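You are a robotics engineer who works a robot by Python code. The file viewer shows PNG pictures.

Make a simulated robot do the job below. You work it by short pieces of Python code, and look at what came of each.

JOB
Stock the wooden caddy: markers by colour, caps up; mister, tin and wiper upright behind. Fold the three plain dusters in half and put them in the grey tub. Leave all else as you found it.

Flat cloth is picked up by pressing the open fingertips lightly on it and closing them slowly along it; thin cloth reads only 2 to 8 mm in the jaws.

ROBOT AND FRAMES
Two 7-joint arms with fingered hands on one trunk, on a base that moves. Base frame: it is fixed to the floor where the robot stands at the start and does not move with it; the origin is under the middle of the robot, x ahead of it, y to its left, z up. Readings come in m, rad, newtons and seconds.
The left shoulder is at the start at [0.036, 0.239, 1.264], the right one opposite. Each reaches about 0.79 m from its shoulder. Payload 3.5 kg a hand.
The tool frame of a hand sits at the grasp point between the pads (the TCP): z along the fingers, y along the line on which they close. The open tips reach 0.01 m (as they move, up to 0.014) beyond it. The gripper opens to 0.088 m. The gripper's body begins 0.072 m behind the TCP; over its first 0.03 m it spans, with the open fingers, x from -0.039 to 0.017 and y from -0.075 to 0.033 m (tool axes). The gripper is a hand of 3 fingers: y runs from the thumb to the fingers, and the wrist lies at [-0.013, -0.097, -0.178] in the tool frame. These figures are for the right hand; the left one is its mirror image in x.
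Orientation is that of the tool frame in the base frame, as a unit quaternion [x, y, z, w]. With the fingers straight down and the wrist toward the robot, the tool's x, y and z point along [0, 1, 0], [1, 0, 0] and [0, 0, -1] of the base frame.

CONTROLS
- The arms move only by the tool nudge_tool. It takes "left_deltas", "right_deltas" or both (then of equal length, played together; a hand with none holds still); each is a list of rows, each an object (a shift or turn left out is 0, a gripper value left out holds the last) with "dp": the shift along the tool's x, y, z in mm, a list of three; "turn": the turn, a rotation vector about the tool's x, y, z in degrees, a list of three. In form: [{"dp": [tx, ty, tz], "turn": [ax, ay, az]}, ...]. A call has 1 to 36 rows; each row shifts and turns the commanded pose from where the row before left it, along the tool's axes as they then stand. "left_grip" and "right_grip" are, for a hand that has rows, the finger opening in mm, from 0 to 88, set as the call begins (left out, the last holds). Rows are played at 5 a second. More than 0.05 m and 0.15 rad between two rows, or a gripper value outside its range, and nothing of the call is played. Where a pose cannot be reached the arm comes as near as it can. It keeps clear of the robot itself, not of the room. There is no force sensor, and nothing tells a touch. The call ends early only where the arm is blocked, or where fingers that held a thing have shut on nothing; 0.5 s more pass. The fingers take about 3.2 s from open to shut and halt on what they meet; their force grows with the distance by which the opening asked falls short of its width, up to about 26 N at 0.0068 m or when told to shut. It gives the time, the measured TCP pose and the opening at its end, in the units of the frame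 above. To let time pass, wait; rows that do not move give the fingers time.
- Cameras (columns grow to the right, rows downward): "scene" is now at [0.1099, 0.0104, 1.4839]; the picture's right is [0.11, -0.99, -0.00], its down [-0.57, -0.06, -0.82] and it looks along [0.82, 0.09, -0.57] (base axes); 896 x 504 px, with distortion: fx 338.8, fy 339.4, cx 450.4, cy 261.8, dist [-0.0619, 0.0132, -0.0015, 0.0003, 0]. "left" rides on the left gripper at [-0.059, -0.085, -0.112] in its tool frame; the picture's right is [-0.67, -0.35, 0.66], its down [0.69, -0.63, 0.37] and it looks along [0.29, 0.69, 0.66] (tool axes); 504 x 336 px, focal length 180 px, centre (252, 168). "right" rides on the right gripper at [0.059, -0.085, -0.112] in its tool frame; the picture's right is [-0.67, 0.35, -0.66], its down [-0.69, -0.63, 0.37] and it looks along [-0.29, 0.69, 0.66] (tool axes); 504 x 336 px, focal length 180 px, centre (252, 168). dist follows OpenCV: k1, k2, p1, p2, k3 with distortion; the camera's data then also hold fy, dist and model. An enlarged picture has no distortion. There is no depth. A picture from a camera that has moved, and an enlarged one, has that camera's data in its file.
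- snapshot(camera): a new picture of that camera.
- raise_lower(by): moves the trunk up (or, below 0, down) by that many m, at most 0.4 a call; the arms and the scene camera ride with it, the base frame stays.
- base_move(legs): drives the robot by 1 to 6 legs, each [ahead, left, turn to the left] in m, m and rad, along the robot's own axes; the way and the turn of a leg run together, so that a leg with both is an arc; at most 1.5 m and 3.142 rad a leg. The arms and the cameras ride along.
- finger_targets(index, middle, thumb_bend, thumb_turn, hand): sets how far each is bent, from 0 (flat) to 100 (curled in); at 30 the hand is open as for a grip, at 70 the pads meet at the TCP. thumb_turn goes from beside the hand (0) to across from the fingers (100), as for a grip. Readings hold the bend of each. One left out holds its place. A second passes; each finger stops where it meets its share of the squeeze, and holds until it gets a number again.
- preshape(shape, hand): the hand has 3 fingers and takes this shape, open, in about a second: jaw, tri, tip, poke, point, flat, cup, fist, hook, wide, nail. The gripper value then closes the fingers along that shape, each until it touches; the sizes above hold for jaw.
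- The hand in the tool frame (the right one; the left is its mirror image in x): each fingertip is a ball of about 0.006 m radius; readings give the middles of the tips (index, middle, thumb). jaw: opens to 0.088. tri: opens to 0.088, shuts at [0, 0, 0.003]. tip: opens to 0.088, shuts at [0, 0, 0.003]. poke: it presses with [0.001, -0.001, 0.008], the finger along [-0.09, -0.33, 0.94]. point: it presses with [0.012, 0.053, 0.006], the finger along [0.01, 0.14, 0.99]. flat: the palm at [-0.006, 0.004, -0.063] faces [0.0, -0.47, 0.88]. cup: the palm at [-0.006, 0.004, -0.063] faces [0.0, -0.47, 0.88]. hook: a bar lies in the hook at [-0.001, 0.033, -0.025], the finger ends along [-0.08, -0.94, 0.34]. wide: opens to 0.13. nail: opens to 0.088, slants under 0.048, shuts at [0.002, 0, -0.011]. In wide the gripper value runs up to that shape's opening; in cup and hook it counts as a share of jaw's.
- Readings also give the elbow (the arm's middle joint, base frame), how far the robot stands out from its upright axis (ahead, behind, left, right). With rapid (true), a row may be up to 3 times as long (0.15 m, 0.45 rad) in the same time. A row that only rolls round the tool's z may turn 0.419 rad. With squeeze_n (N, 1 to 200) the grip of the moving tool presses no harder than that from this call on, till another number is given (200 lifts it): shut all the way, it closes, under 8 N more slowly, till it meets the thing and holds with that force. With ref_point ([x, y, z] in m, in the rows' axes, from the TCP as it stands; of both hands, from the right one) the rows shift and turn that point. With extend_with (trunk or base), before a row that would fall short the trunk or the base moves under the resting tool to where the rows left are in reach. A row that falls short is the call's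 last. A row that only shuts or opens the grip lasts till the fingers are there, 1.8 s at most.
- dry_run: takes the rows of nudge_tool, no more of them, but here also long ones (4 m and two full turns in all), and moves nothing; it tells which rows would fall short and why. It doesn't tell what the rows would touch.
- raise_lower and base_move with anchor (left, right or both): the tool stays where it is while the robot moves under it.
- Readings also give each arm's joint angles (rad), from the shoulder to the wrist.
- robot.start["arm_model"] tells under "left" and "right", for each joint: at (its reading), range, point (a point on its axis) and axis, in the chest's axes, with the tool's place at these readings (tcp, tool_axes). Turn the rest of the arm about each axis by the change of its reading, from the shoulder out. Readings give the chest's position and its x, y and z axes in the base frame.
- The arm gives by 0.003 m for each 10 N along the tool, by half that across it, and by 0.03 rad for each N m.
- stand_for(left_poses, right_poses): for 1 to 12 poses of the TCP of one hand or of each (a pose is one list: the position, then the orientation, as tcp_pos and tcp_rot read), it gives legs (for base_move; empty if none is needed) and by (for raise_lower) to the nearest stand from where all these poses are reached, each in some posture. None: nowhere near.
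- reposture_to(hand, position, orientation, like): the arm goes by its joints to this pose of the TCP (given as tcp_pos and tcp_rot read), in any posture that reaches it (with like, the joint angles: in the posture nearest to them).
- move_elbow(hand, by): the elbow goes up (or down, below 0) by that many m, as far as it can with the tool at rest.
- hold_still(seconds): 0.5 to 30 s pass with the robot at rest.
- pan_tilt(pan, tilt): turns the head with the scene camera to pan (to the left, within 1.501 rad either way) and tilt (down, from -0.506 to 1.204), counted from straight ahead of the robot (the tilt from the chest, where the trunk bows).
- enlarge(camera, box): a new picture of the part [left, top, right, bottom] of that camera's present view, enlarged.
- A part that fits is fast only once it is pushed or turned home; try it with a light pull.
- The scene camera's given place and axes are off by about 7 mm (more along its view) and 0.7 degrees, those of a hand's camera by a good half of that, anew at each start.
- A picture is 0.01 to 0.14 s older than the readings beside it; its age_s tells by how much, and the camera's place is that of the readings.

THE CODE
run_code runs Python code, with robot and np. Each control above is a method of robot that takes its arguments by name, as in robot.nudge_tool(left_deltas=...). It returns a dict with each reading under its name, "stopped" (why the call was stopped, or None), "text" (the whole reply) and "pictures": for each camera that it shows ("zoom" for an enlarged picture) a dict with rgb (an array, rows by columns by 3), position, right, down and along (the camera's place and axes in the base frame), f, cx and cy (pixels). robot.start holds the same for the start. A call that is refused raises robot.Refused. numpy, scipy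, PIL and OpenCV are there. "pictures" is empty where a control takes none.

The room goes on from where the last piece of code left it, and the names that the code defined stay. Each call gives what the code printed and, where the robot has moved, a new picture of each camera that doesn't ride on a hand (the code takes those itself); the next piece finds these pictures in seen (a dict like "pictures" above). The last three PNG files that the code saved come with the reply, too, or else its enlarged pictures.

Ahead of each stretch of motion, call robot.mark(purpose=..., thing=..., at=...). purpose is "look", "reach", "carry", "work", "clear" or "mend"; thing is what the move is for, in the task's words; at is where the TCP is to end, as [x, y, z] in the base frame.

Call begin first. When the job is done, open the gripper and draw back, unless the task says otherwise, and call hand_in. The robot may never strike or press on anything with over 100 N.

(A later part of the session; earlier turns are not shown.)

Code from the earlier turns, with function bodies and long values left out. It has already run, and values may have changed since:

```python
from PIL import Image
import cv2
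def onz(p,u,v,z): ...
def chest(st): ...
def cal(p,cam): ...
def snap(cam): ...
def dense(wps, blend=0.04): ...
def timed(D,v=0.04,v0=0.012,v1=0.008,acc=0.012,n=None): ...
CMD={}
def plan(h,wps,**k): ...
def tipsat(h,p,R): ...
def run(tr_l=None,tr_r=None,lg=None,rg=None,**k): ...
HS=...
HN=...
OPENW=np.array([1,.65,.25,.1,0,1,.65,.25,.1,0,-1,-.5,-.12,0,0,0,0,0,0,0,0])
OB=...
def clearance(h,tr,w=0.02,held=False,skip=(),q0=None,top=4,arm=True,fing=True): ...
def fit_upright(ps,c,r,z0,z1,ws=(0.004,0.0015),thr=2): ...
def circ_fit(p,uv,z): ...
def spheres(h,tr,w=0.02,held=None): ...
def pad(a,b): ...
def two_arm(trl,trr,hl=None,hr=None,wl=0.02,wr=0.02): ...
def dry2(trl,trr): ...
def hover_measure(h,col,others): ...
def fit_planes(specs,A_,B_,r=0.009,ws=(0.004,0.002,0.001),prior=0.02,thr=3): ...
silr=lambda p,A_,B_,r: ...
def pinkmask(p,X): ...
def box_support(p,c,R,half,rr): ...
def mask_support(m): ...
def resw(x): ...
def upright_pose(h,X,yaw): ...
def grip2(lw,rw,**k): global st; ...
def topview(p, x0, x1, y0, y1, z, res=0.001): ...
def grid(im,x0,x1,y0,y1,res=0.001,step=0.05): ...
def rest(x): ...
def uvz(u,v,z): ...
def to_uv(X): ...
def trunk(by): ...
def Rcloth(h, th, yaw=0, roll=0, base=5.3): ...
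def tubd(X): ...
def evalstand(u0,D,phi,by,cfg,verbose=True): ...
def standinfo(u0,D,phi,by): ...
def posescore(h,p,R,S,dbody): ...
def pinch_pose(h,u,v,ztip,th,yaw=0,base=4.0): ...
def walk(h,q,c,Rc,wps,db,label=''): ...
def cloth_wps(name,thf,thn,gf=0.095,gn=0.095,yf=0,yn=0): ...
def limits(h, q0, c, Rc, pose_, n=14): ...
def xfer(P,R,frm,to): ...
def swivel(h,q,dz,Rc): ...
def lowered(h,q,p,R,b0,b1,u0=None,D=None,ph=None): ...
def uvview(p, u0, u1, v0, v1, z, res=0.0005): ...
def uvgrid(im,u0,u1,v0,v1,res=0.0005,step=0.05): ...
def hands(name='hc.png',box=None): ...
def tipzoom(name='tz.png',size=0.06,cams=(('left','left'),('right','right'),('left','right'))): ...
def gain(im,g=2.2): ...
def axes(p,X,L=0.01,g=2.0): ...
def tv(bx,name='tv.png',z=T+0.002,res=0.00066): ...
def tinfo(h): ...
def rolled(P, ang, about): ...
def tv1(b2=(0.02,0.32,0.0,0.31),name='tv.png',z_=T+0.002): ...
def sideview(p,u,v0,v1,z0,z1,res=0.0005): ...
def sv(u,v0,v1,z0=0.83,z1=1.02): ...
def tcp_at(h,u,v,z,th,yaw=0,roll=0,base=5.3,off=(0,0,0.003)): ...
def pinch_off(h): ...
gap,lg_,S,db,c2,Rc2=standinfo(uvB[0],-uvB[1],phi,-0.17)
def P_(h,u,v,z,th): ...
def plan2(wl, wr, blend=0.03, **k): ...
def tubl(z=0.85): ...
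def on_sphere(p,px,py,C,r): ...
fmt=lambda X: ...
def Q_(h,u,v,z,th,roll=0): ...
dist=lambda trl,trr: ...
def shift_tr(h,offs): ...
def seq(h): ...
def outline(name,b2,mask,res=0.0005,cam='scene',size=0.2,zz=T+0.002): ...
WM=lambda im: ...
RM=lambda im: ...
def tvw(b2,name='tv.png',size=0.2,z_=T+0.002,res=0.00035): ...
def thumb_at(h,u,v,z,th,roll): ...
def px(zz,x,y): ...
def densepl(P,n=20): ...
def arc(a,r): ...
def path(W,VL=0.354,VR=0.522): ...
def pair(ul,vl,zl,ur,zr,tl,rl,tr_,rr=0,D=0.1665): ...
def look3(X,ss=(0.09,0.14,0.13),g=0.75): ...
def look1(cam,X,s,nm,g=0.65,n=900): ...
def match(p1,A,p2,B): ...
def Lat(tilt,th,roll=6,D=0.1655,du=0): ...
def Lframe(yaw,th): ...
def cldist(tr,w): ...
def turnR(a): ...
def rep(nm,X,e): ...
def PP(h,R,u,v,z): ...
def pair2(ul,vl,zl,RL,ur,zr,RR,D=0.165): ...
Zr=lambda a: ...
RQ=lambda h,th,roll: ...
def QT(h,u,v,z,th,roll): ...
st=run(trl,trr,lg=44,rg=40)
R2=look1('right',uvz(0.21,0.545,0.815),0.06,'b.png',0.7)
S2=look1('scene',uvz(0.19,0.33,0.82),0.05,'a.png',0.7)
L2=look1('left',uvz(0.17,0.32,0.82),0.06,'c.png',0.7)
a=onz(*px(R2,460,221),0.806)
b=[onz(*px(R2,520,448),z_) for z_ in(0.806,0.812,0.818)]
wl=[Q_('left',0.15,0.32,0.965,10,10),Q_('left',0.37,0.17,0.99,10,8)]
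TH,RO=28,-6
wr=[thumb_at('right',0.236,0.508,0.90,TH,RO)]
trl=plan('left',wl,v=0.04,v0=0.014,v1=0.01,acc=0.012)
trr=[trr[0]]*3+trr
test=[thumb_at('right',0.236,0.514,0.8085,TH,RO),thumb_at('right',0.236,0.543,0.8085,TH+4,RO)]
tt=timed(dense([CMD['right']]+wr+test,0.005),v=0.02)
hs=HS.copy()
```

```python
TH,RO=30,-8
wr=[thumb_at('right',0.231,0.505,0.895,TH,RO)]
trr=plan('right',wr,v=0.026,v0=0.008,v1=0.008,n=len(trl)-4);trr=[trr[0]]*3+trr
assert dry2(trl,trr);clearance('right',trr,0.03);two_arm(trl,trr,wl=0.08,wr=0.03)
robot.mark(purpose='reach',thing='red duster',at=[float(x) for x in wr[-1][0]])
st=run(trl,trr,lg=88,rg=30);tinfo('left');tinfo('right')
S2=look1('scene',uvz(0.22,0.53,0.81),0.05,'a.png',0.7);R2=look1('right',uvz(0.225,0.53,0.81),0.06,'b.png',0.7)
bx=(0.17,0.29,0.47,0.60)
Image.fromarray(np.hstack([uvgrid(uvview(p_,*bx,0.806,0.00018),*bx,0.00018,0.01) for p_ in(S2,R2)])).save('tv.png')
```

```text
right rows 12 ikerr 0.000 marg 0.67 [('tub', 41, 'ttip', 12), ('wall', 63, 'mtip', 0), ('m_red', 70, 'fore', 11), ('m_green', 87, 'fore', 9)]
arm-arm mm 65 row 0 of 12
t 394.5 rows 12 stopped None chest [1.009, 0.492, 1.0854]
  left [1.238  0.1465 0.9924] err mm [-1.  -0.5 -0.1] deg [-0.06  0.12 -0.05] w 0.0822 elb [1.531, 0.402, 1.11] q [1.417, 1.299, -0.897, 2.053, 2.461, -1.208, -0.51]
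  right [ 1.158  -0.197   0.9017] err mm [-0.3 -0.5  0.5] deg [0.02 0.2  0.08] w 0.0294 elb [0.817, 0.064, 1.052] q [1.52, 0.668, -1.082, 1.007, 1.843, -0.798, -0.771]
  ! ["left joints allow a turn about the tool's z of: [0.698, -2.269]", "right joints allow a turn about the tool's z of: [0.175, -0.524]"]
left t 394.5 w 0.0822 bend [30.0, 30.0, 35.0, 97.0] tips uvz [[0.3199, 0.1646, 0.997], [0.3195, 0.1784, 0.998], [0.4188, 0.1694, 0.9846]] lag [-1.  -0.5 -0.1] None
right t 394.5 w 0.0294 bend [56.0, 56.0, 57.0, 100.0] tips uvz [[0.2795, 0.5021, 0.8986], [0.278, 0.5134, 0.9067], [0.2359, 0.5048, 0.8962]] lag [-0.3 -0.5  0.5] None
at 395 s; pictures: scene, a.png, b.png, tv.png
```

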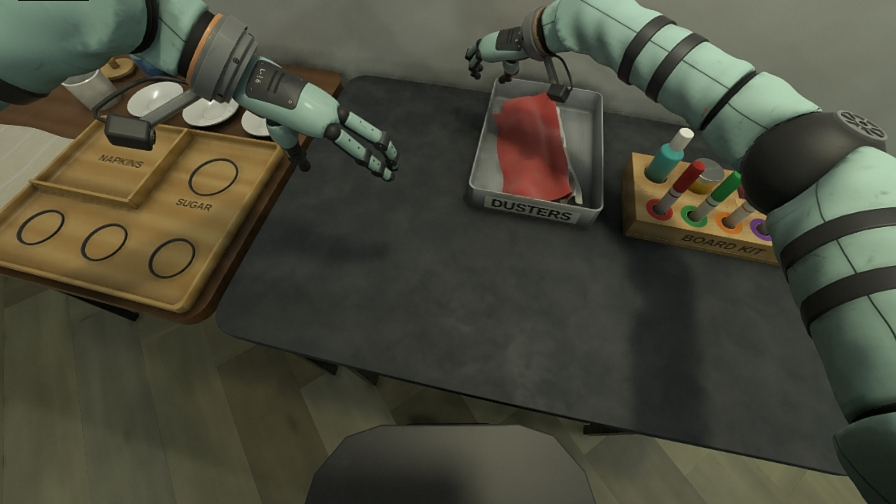

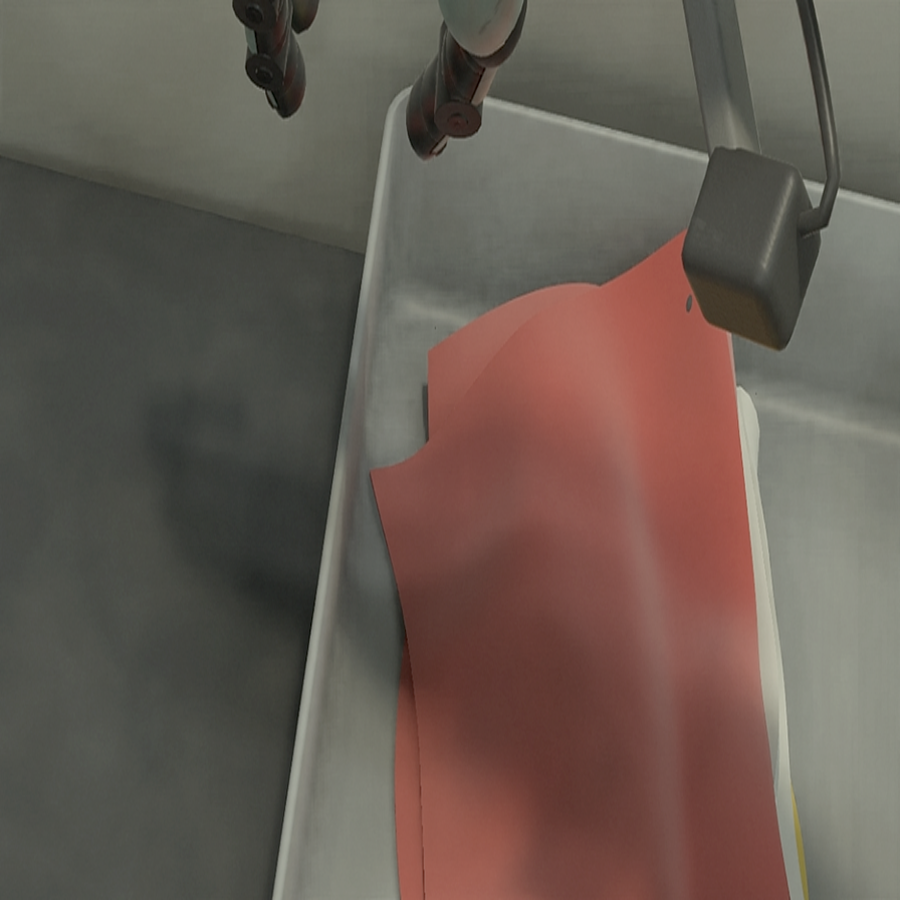

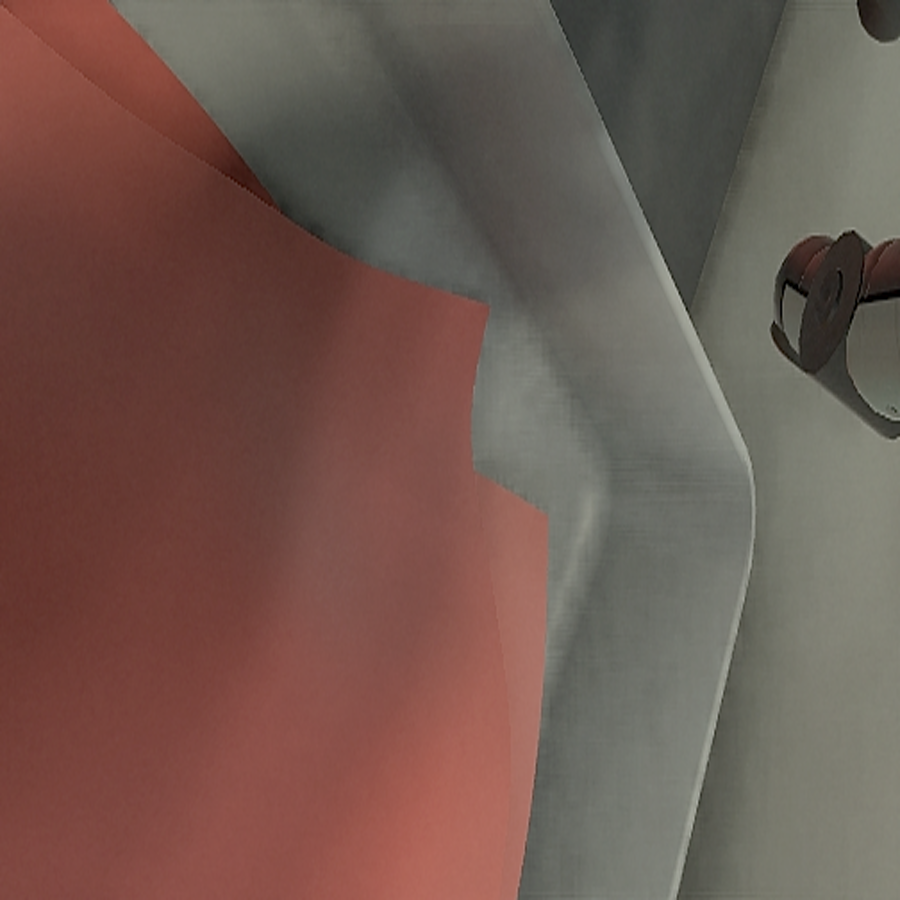

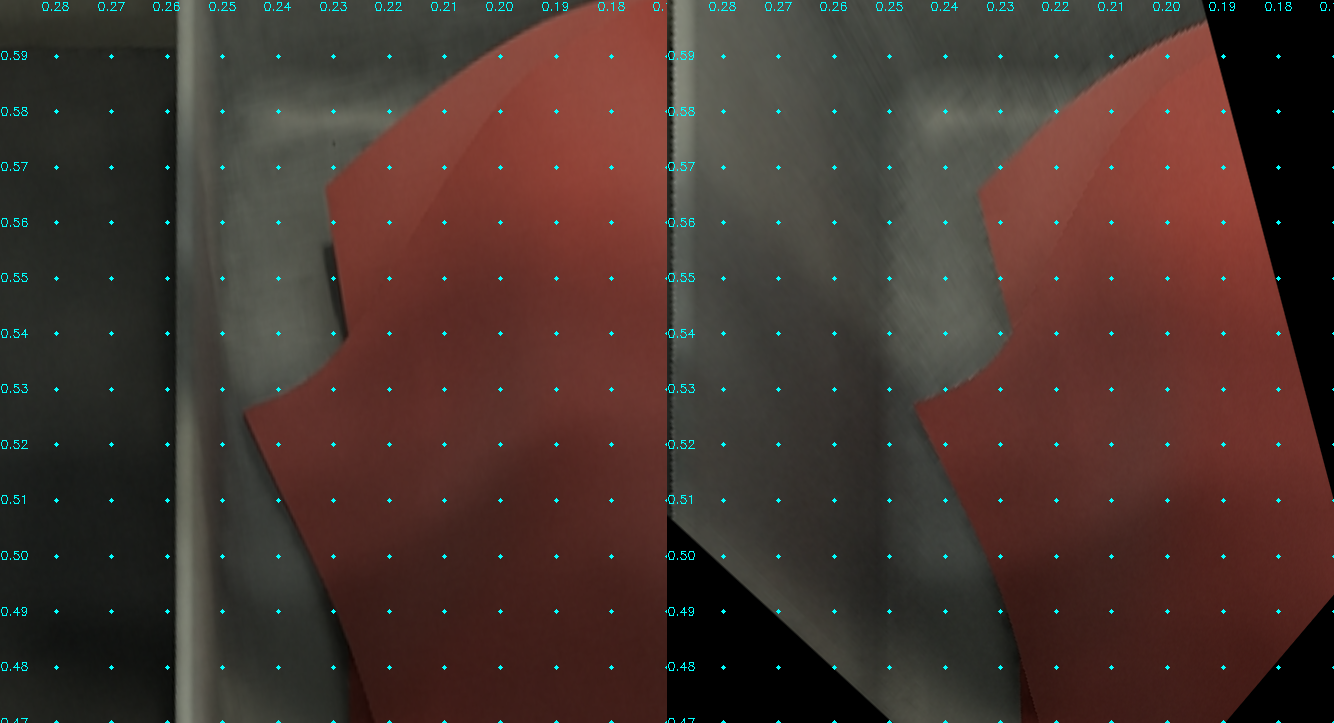

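```python
w=[thumb_at('right',0.2355,0.519,0.83,TH,RO)+(0.01,),thumb_at('right',0.2362,0.5205,0.8092,TH,RO)]
trr=plan('right',w,v=0.022,v0=0.01,v1=0.003,acc=0.005);endp=thumb_at('right',0.238,0.55,0.8092,TH+3,RO)
ok=dry2([CMD['left']],trr+[thumb_at('right',0.237,0.535,0.8092,TH+1.5,RO),endp]);clearance('right',trr+[endp],0.03,top=4)
hs=HS.copy();hs[:,1]+=OPENW*(0.03-0.02)/2
for P in (trr[-1],endp):
    X=P[0]+hs[:,:3]@P[1].T;d=OB['tub'](X)-hs[:,3];print([(HN[j],round(d[j]*1000)) for j in np.argsort(d)[:7]],[(HN[j],fmt(X[j]).tolist()) for j in range(len(HN)) if HN[j]=='cam'])
assert ok
robot.mark(purpose='reach',thing='red duster',at=[float(x) for x in trr[-1][0]])
st=run(None,trr);tinfo('right')
S2=look1('scene',uvz(0.23,0.52,0.82),0.05,'a.png',0.6);R2=look1('right',uvz(0.235,0.525,0.815),0.05,'b.png',0.6)
```

```text
DRY ['right hand would fall short: row 10 (row 10: the arm is stretched; short by 0.006 m and 0.017 rad; the last pose is in reach with the trunk moved by -0.1 m; with extend_with the robot looks for a place from which the rows are in reach)']
right rows 9 ikerr 0.005 marg 0.16 [('table', 3, 'ttip', 8), ('tub', 5, 'ttip', 9), ('wall', 39, 'mtip', 9), ('m_red', 42, 'fore', 8)]
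[('ttip', 7), ('palm', 11), ('thenar', 13), ('tMCP', 16), ('tIP', 16), ('iMCP', 17), ('mtip', 19)] [('cam', [0.151, 0.402, 0.876])]
[('ttip', 5), ('palm', 9), ('thenar', 10), ('tMCP', 14), ('tIP', 15), ('iMCP', 17), ('iP1', 21)] [('cam', [0.154, 0.428, 0.87])]
Traceback (most recent call last):
  File "code254", line 7, in <module>
    assert ok
           ^^
AssertionError
at 395 s; pictures: scene
```

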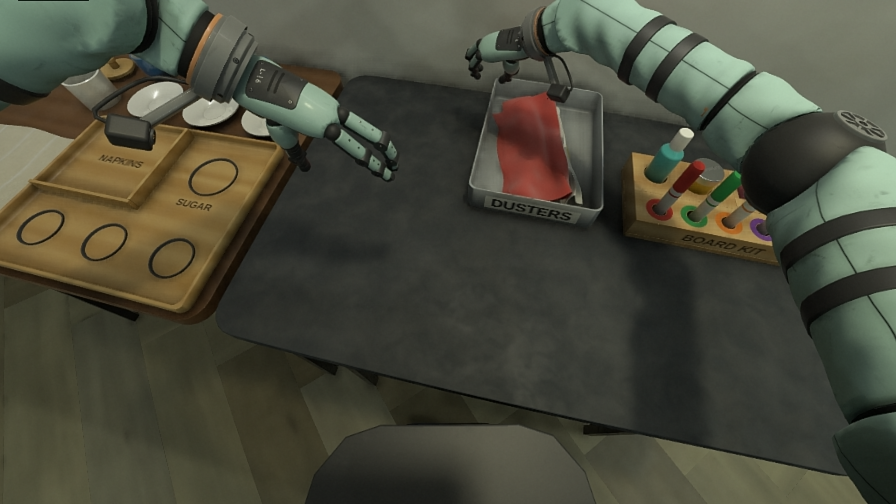

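```python
def thumb_y(u,v,z,th,ro,yaw):
    R=Zr(-yaw)@RQ('right',th,ro);return uvz(u,v,z)-R@np.array(st['right_fingertips'][2]),R
for th1,ro,yaw in((36,-8,0),(35,-9,4),(34,-9,6),(35,-10,6)):
    for sg in(1,-1):
        if yaw==0 and sg<0: continue
        a=thumb_y(0.2362,0.5205,0.8092,32,ro,sg*yaw);b=thumb_y(0.238,0.55,0.8092,th1,ro,sg*yaw)
        tt=timed(dense([CMD['right'],thumb_y(0.2355,0.519,0.83,32,ro,sg*yaw),a,b],0.003),v=0.02)
        q=clearance('right',tt,0.03,top=6);X=b[0]+hs[:,:3]@b[1].T;d=OB['tub'](X)-hs[:,3];Xt=tipsat('right',*b)
        print(th1,ro,sg*yaw,'elbow',round(q[3],2),[(HN[j],round(d[j]*1000)) for j in np.argsort(d)[:4]],[fmt(X[j]).tolist() for j in range(len(HN)) if HN[j]=='cam'],Xt[:,2].round(4))
```

```text
right rows 7 ikerr 0.000 marg 0.34 [('table', 3, 'ttip', 5), ('tub', 5, 'ttip', 7), ('wall', 39, 'mtip', 7), ('m_red', 39, 'fore', 4), ('m_green', 75, 'fore', 4), ('mister', 75, 'fore', 5)]
36 -8 0 elbow 0.37 [('ttip', 5), ('palm', 7), ('thenar', 9), ('tMCP', 14)] [[0.155, 0.424, 0.863]] [0.8114 0.8207 0.8092]
right rows 7 ikerr 0.000 marg 0.41 [('table', 3, 'ttip', 5), ('tub', 5, 'ttip', 7), ('wall', 36, 'mtip', 7), ('m_red', 39, 'fore', 4), ('m_green', 74, 'fore', 4), ('mister', 76, 'fore', 5)]
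35 -9 4 elbow 0.44 [('ttip', 5), ('palm', 8), ('thenar', 8), ('tMCP', 13)] [[0.163, 0.42, 0.864]] [0.8122 0.8213 0.8092]
right rows 7 ikerr 0.005 marg 0.16 [('table', 3, 'ttip', 5), ('tub', 5, 'ttip', 7), ('m_red', 36, 'fore', 4), ('wall', 42, 'mtip', 7), ('mister', 70, 'fore', 4), ('m_green', 74, 'fore', 3)]
35 -9 -4 elbow 0.19 [('ttip', 5), ('palm', 8), ('thenar', 12), ('iMCP', 13)] [[0.145, 0.431, 0.864]] [0.8122 0.8213 0.8092]
right rows 7 ikerr 0.000 marg 0.40 [('table', 3, 'ttip', 5), ('tub', 5, 'ttip', 7), ('wall', 35, 'mtip', 7), ('m_red', 40, 'fore', 5), ('m_green', 75, 'fore', 4), ('mister', 78, 'fore', 5)]
34 -9 6 elbow 0.44 [('ttip', 5), ('thenar', 7), ('palm', 8), ('tMCP', 12)] [[0.167, 0.418, 0.866]] [0.8123 0.8211 0.8092]
right rows 7 ikerr 0.011 marg 0.06 [('table', 3, 'ttip', 5), ('tub', 5, 'ttip', 7), ('m_red', 36, 'fore', 4), ('wall', 44, 'mtip', 7), ('mister', 69, 'fore', 4), ('m_green', 74, 'fore', 3)]
34 -9 -6 elbow 0.09 [('ttip', 5), ('palm', 9), ('iMCP', 13), ('thenar', 14)] [[0.141, 0.436, 0.866]] [0.8123 0.8211 0.8092]
right rows 7 ikerr 0.000 marg 0.46 [('table', 3, 'ttip', 5), ('tub', 5, 'ttip', 7), ('wall', 35, 'mtip', 7), ('m_red', 37, 'fore', 5), ('m_green', 72, 'fore', 4), ('mister', 76, 'fore', 5)]
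35 -10 6 elbow 0.5 [('ttip', 5), ('thenar', 7), ('palm', 8), ('tMCP', 13)] [[0.166, 0.417, 0.862]] [0.813  0.822  0.8092]
right rows 7 ikerr 0.008 marg 0.18 [('table', 3, 'ttip', 5), ('tub', 5, 'ttip', 7), ('m_red', 34, 'fore', 4), ('wall', 44, 'mtip', 7), ('mister', 67, 'fore', 4), ('m_green', 73, 'fore', 3)]
35 -10 -6 elbow 0.21 [('ttip', 5), ('palm', 8), ('iMCP', 12), ('thenar', 14)] [[0.14, 0.435, 0.862]] [0.813  0.822  0.8092]
at 395 s; pictures: none, as the robot has not moved
```

```python
TY=lambda u,v,z,th:thumb_y(u,v,z,th,-9,3)
trr=plan('right',[TY(0.2355,0.519,0.83,31)+(0.01,),TY(0.2362,0.5205,0.8092,31)],v=0.022,v0=0.01,v1=0.003,acc=0.005)
assert dry2([CMD['left']],trr+[TY(0.237,0.535,0.8092,33),TY(0.238,0.55,0.8092,35)])
robot.mark(purpose='reach',thing='red duster',at=[float(x) for x in trr[-1][0]])
st=run(None,trr);tinfo('right')
S2=look1('scene',uvz(0.23,0.52,0.82),0.05,'a.png',0.6);R2=look1('right',uvz(0.235,0.525,0.815),0.05,'b.png',0.6)
```

```text
t 396.4 rows 8 stopped None chest [1.0089, 0.4935, 1.0857]
  right [ 1.1599 -0.2131  0.8175] err mm [0.2 0.7 2.4] deg [ 0.2   0.02 -0.04] w 0.0294 elb [0.846, 0.078, 1.003] q [1.4, 0.513, -1.018, 0.778, 1.808, -0.656, -1.002]
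  ! ["right joints allow a turn about the tool's z of: [0.175, -0.175]"]
right t 396.4 w 0.0294 bend [56.0, 56.0, 57.0, 100.0] tips uvz [[0.28, 0.5196, 0.8148], [0.2777, 0.5306, 0.823], [0.237, 0.5215, 0.8121]] lag [0.2 0.7 2.4] None
at 396 s; pictures: scene, a.png, b.png
```

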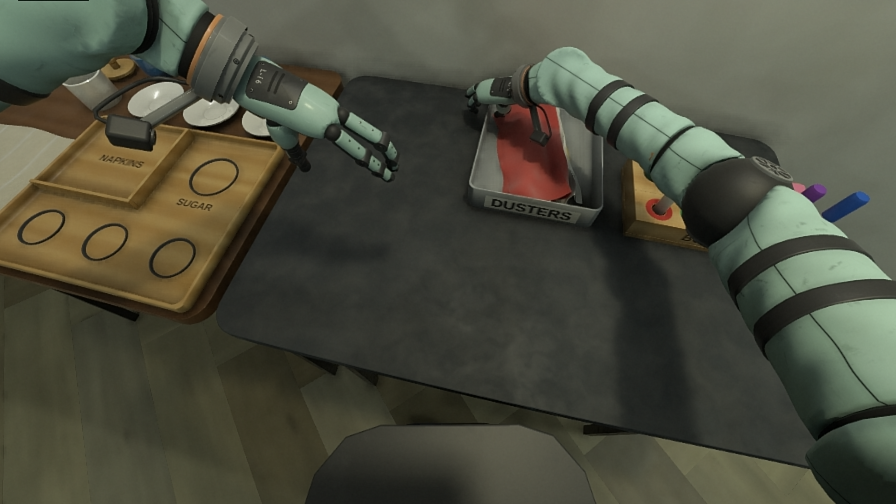

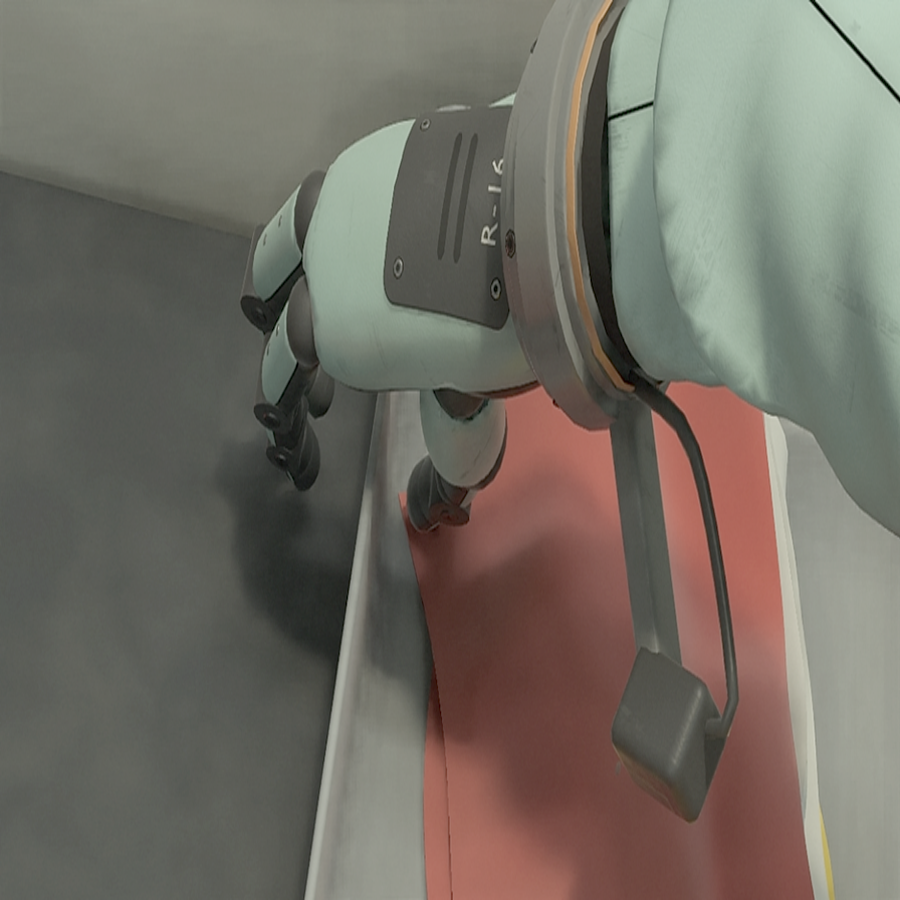

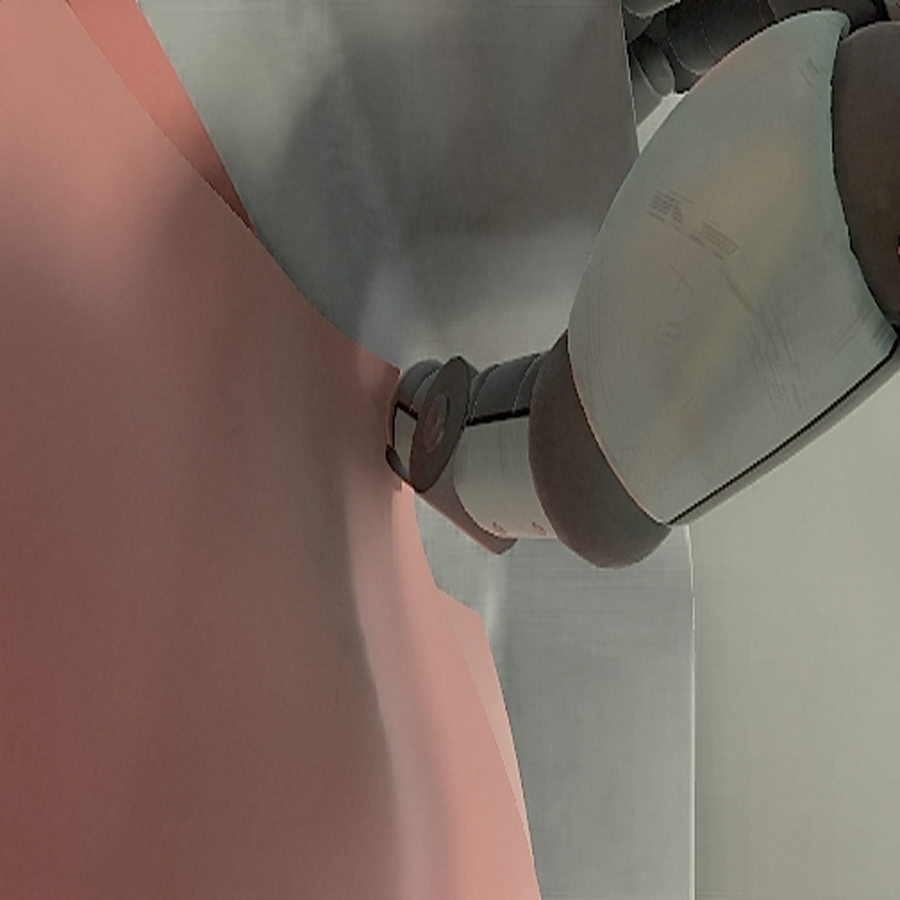

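```python
trr=[CMD['right']]+[TY(0.2362+0.0008*s,0.5205+0.016*s,0.8101,31+2*s) for s in(0.2,0.5,0.8,1.0)]
robot.mark(purpose='work',thing='red duster',at=[float(x) for x in TY(0.238,0.55,0.8101,35)[0]])
Sb=look1('scene',uvz(0.17,0.42,0.82),0.11,'c.png',0.7)
st=run(None,trr);tinfo('right')
S2=look1('scene',uvz(0.17,0.42,0.82),0.11,'a.png',0.7);R2=look1('right',uvz(0.235,0.535,0.815),0.05,'b.png',0.6)
```

```text
t 397.5 rows 4 stopped None chest [1.0091, 0.4936, 1.0856]
  right [ 1.1628 -0.2274  0.8176] err mm [1.5 0.5 2.2] deg [-0.08  0.32  0.1 ] w 0.0304 elb [0.865, 0.081, 1.003] q [1.417, 0.452, -0.97, 0.649, 1.838, -0.658, -1.133]
  ! ["right joints allow a turn about the tool's z of: [0.175, -0.175]"]
right t 397.5 w 0.0304 bend [56.0, 56.0, 55.0, 100.0] tips uvz [[0.2816, 0.5342, 0.8147], [0.2793, 0.545, 0.8234], [0.2381, 0.5345, 0.8126]] lag [1.5 0.5 2.2] None
at 398 s; pictures: scene, c.png, a.png, b.png
```

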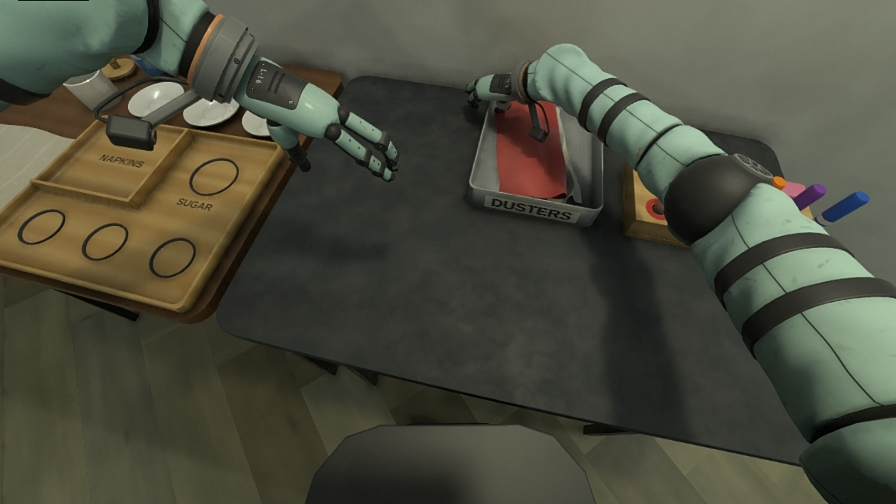

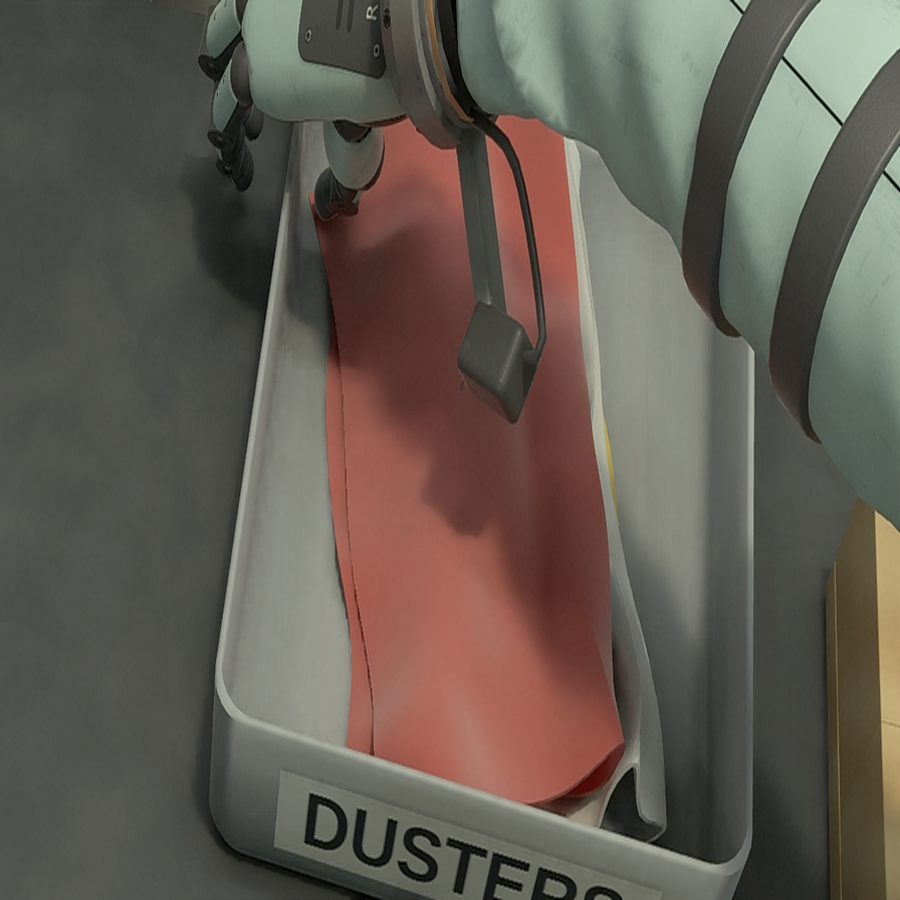

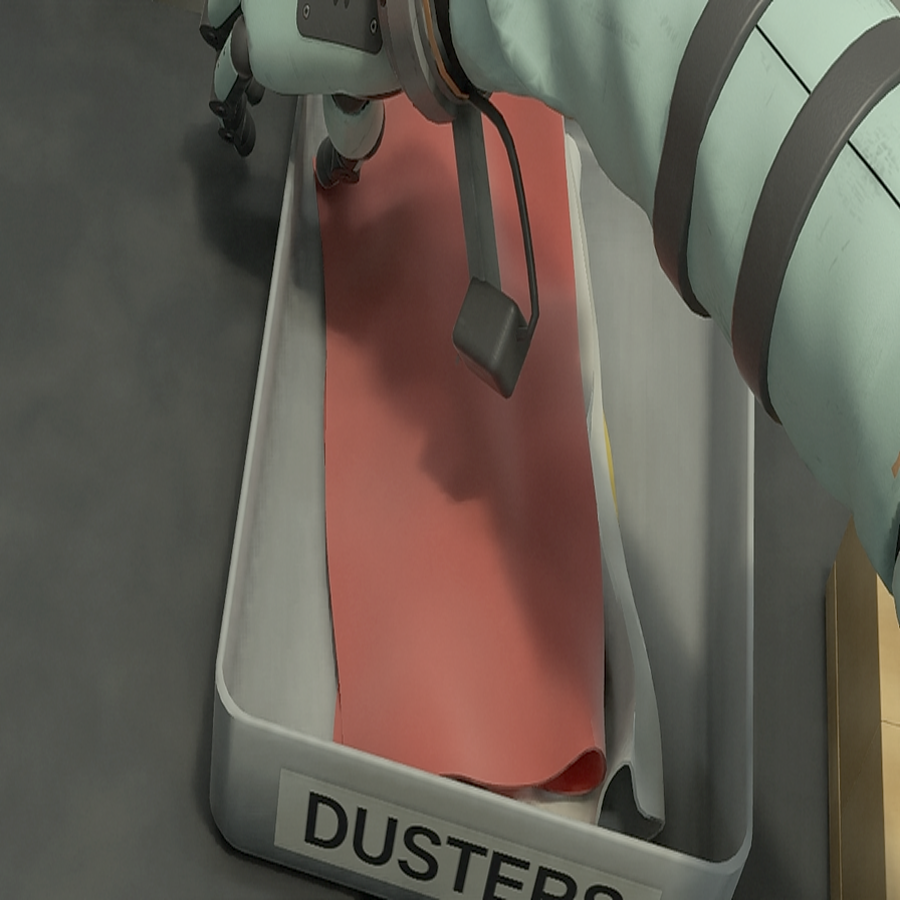

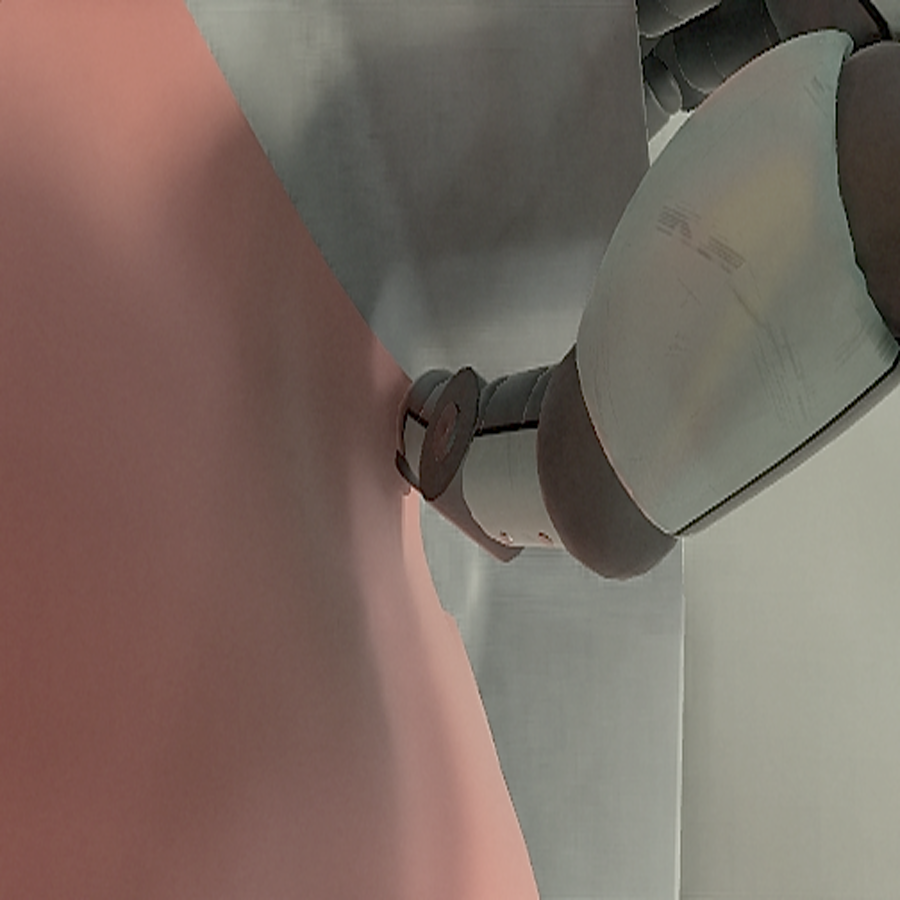

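```python
trr=[CMD['right']]+[TY(0.237-0.001*s,0.5365+0.009*s,0.8103,33+1.5*s) for s in(0.35,0.75,1.0)]+[TY(0.2355,0.5455,0.816,34.5),TY(0.235,0.543,0.832,34),TY(0.234,0.536,0.856,33),TY(0.232,0.525,0.882,32),TY(0.228,0.512,0.90,31)]
assert dry2([CMD['left']],trr);clearance('right',trr,0.03)
st=run(None,trr);tinfo('right')
S2=look1('scene',uvz(0.16,0.44,0.82),0.12,'a.png',0.75);R2=look1('right',uvz(0.22,0.54,0.81),0.07,'b.png',0.7)
bx=(0.04,0.27,0.28,0.61)
Image.fromarray(np.hstack([uvgrid(uvview(p_,*bx,0.808,0.0004),*bx,0.0004,0.02) for p_ in(S2,cal(snap('right'),'right'))])).save('tv.png')
```

```text
right rows 8 ikerr 0.000 marg 0.44 [('table', 3, 'ttip', 0), ('tub', 7, 'ttip', 1), ('wall', 41, 'mtip', 3), ('m_red', 48, 'fore', 0)]
t 399.9 rows 8 stopped None chest [1.0089, 0.4921, 1.0844]
  right [ 1.1501 -0.2058  0.9061] err mm [-0.5  0.2  0.9] deg [-0.02  0.06 -0.24] w 0.0291 elb [0.808, 0.063, 1.055] q [1.527, 0.702, -1.114, 1.04, 1.778, -0.733, -0.693]
  ! ["right joints allow a turn about the tool's z of: [0.175, -0.524]"]
right t 399.9 w 0.0291 bend [56.0, 56.0, 57.0, 100.0] tips uvz [[0.2709, 0.5115, 0.9034], [0.2686, 0.5225, 0.9116], [0.2281, 0.5122, 0.9003]] lag [-0.5  0.2  0.9] None
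at 400 s; pictures: scene, a.png, b.png, tv.png
```

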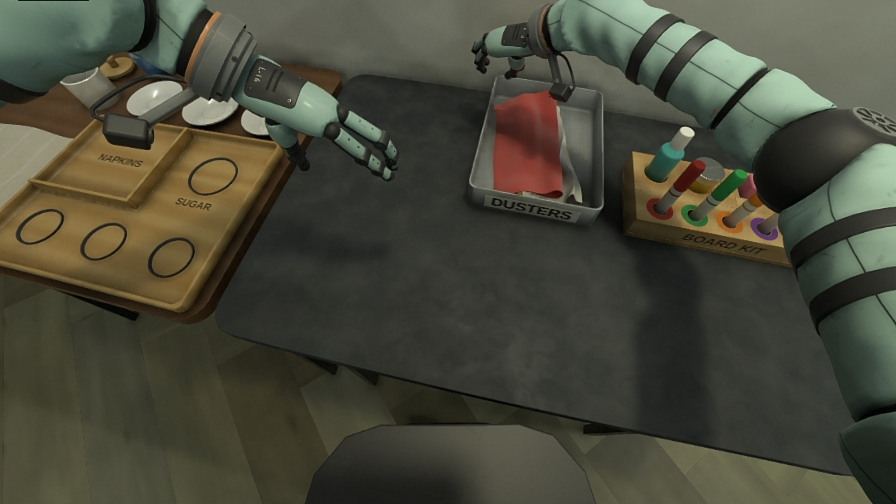

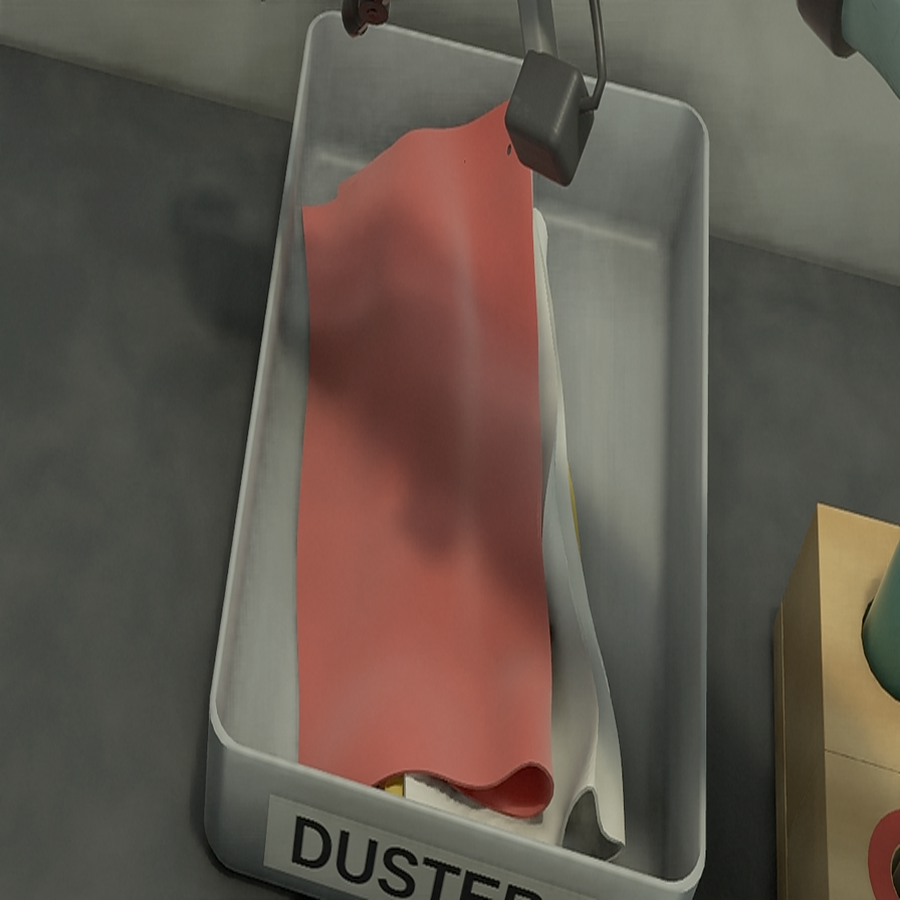

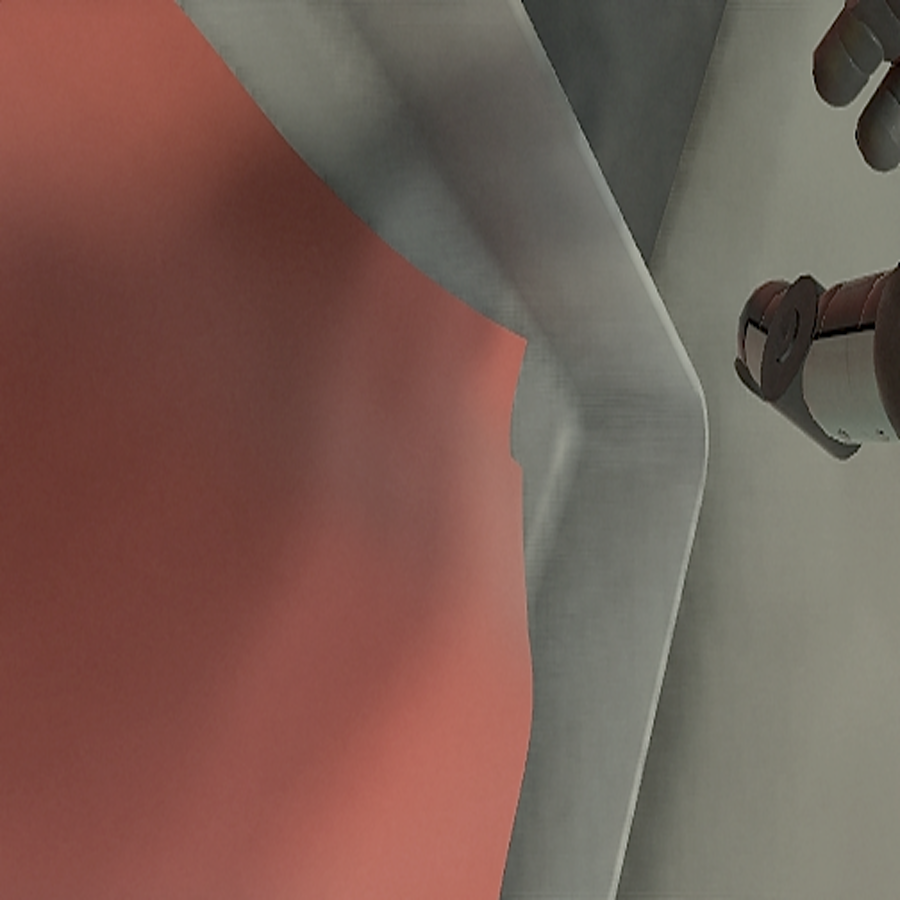

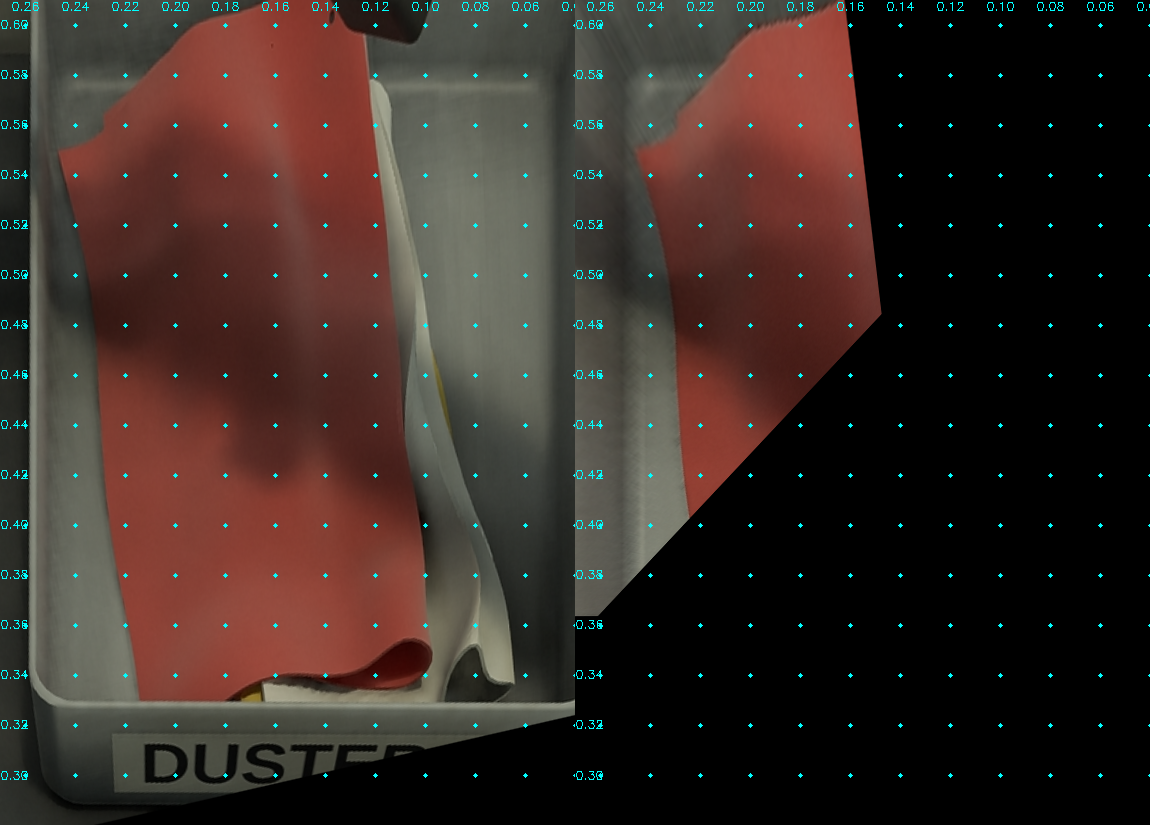

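```python
wr=[Q_('right',0.20,0.42,0.985,24,-4),Q_('right',0.06,0.16,1.02,12,-4)]
trr=plan('right',wr,v=0.042,v0=0.014,v1=0.01,acc=0.012);ok=dry2([CMD['left']],trr);clearance('right',trr,0.088,top=5);two_arm([CMD['left']],trr,wl=0.088,wr=0.088)
walk('right',np.array(st['right_joint angles']),*chest(st),wr,db)
assert ok
robot.mark(purpose='clear',thing='red duster',at=[float(x) for x in wr[-1][0]])
st=run(None,trr,rg=88);tinfo('right')
S2=look1('scene',uvz(0.15,0.44,0.82),0.13,'a.png',0.8);C2=look1('scene',uvz(-0.15,0.36,0.88),0.13,'b.png',0.8)
```

```text
right rows 14 ikerr 0.002 marg 0.02 [('tub', 61, 'ttip', 0), ('m_red', 70, 'fore', 0), ('wall', 73, 'mtip', 0), ('table', 88, 'ttip', 0), ('m_green', 89, 'fore', 0)]
arm-arm mm 162 row 9 of 14
 r 0.93/1.1/b144/tub63 | ERR0.003 0.02/1.6/b73/tub138
t 403.4 rows 14 stopped None chest [1.008, 0.4929, 1.0843]
  right [0.9292 0.1286 1.0235] err mm [-0.6  0.1  0.4] deg [ 0.2   0.06 -0.23] w 0.0794 elb [0.546, 0.24, 1.19] q [1.562, 1.902, -0.969, 2.496, 2.37, -0.941, -0.178]
  ! ["right joints allow a turn about the tool's z of: [0.0, -0.873]"]
right t 403.4 w 0.0794 bend [32.0, 30.0, 35.0, 97.0] tips uvz [[0.1095, 0.1547, 1.0238], [0.11, 0.1697, 1.0257], [0.0103, 0.1587, 1.0193]] lag [-0.6  0.1  0.4] None
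at 404 s; pictures: scene, a.png, b.png
```

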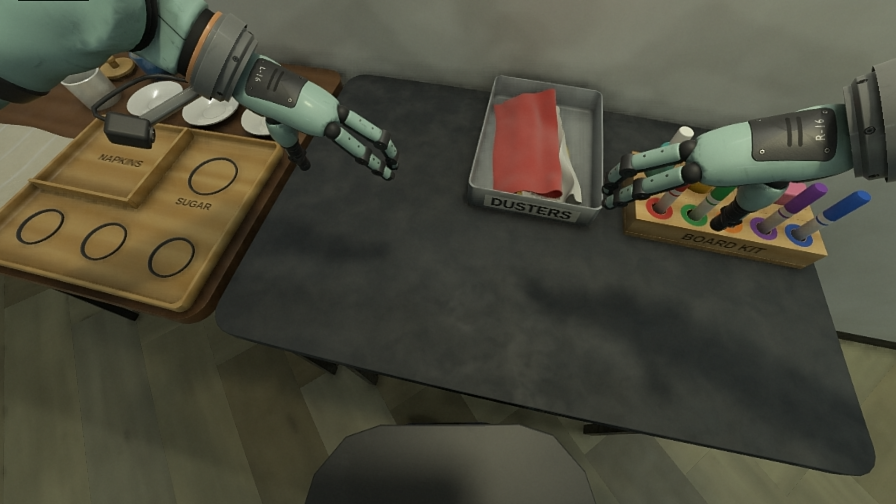

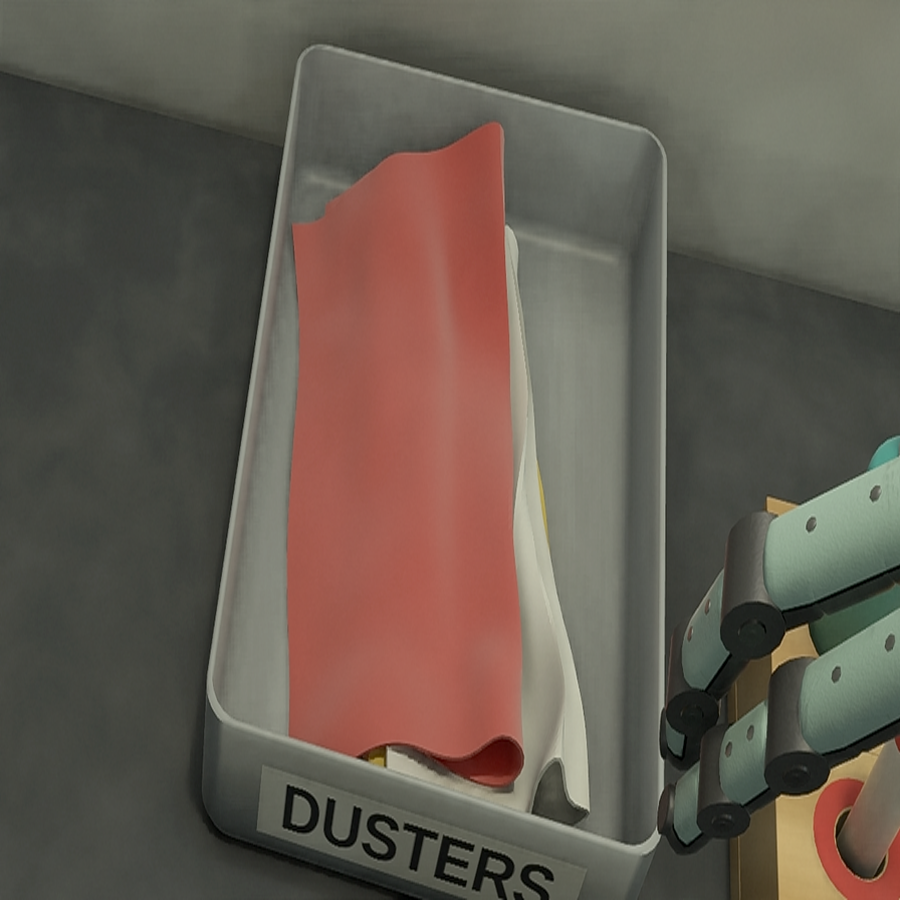

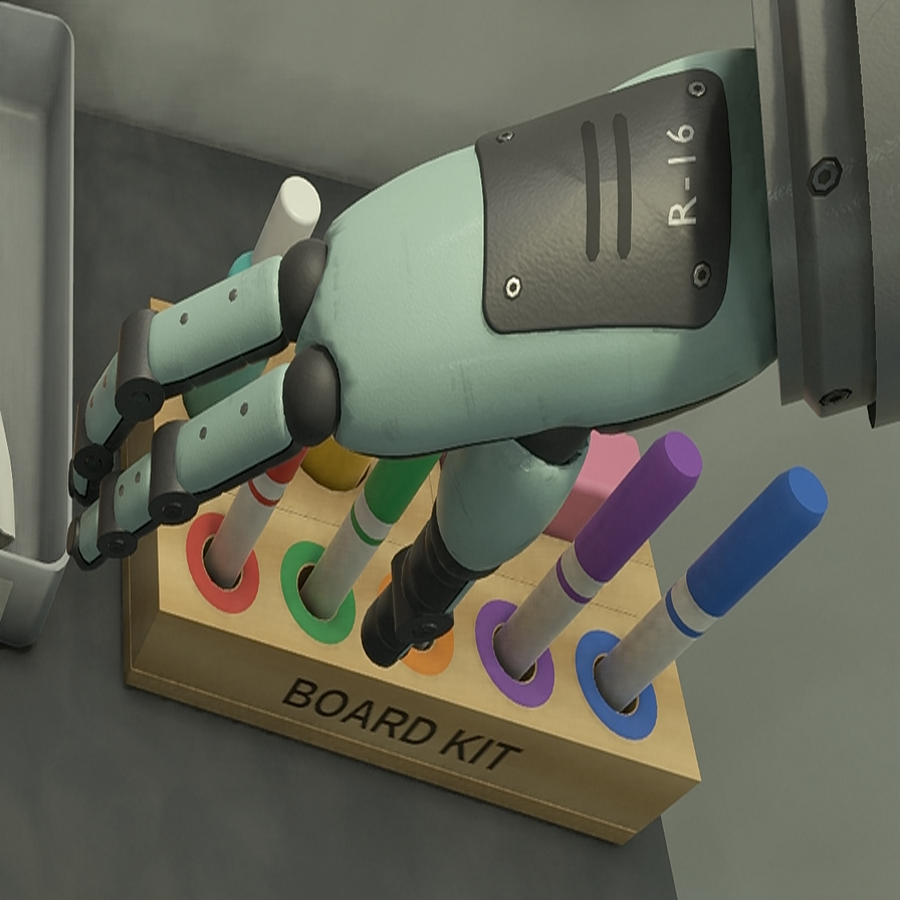

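```python
L2=look1('left',uvz(-0.12,0.36,0.88),0.16,'a.png',0.8)
Image.fromarray(cv2.resize(np.asarray(snap('right')['rgb']).astype(np.uint8),(1008,672),interpolation=cv2.INTER_CUBIC)).save('b.png')
clearance('left',[CMD['left']],0.088);clearance('right',[CMD['right']],0.088);print(st['left_width'],st['right_width'])
```

```text
left rows 0 ikerr 0.000 marg 0.40 [('table', 176, 'ttip', 0), ('tub', 193, 'mtip', 0), ('tray', 203, 'ttip', 0), ('caddy', 373, 'mtip', 0)]
right rows 0 ikerr 0.000 marg 0.02 [('m_red', 170, 'ttip', 0), ('m_green', 192, 'ttip', 0), ('tub', 209, 'mtip', 0), ('table', 210, 'ttip', 0)]
0.0822 0.0794
at 407 s; pictures: a.png, b.png
```

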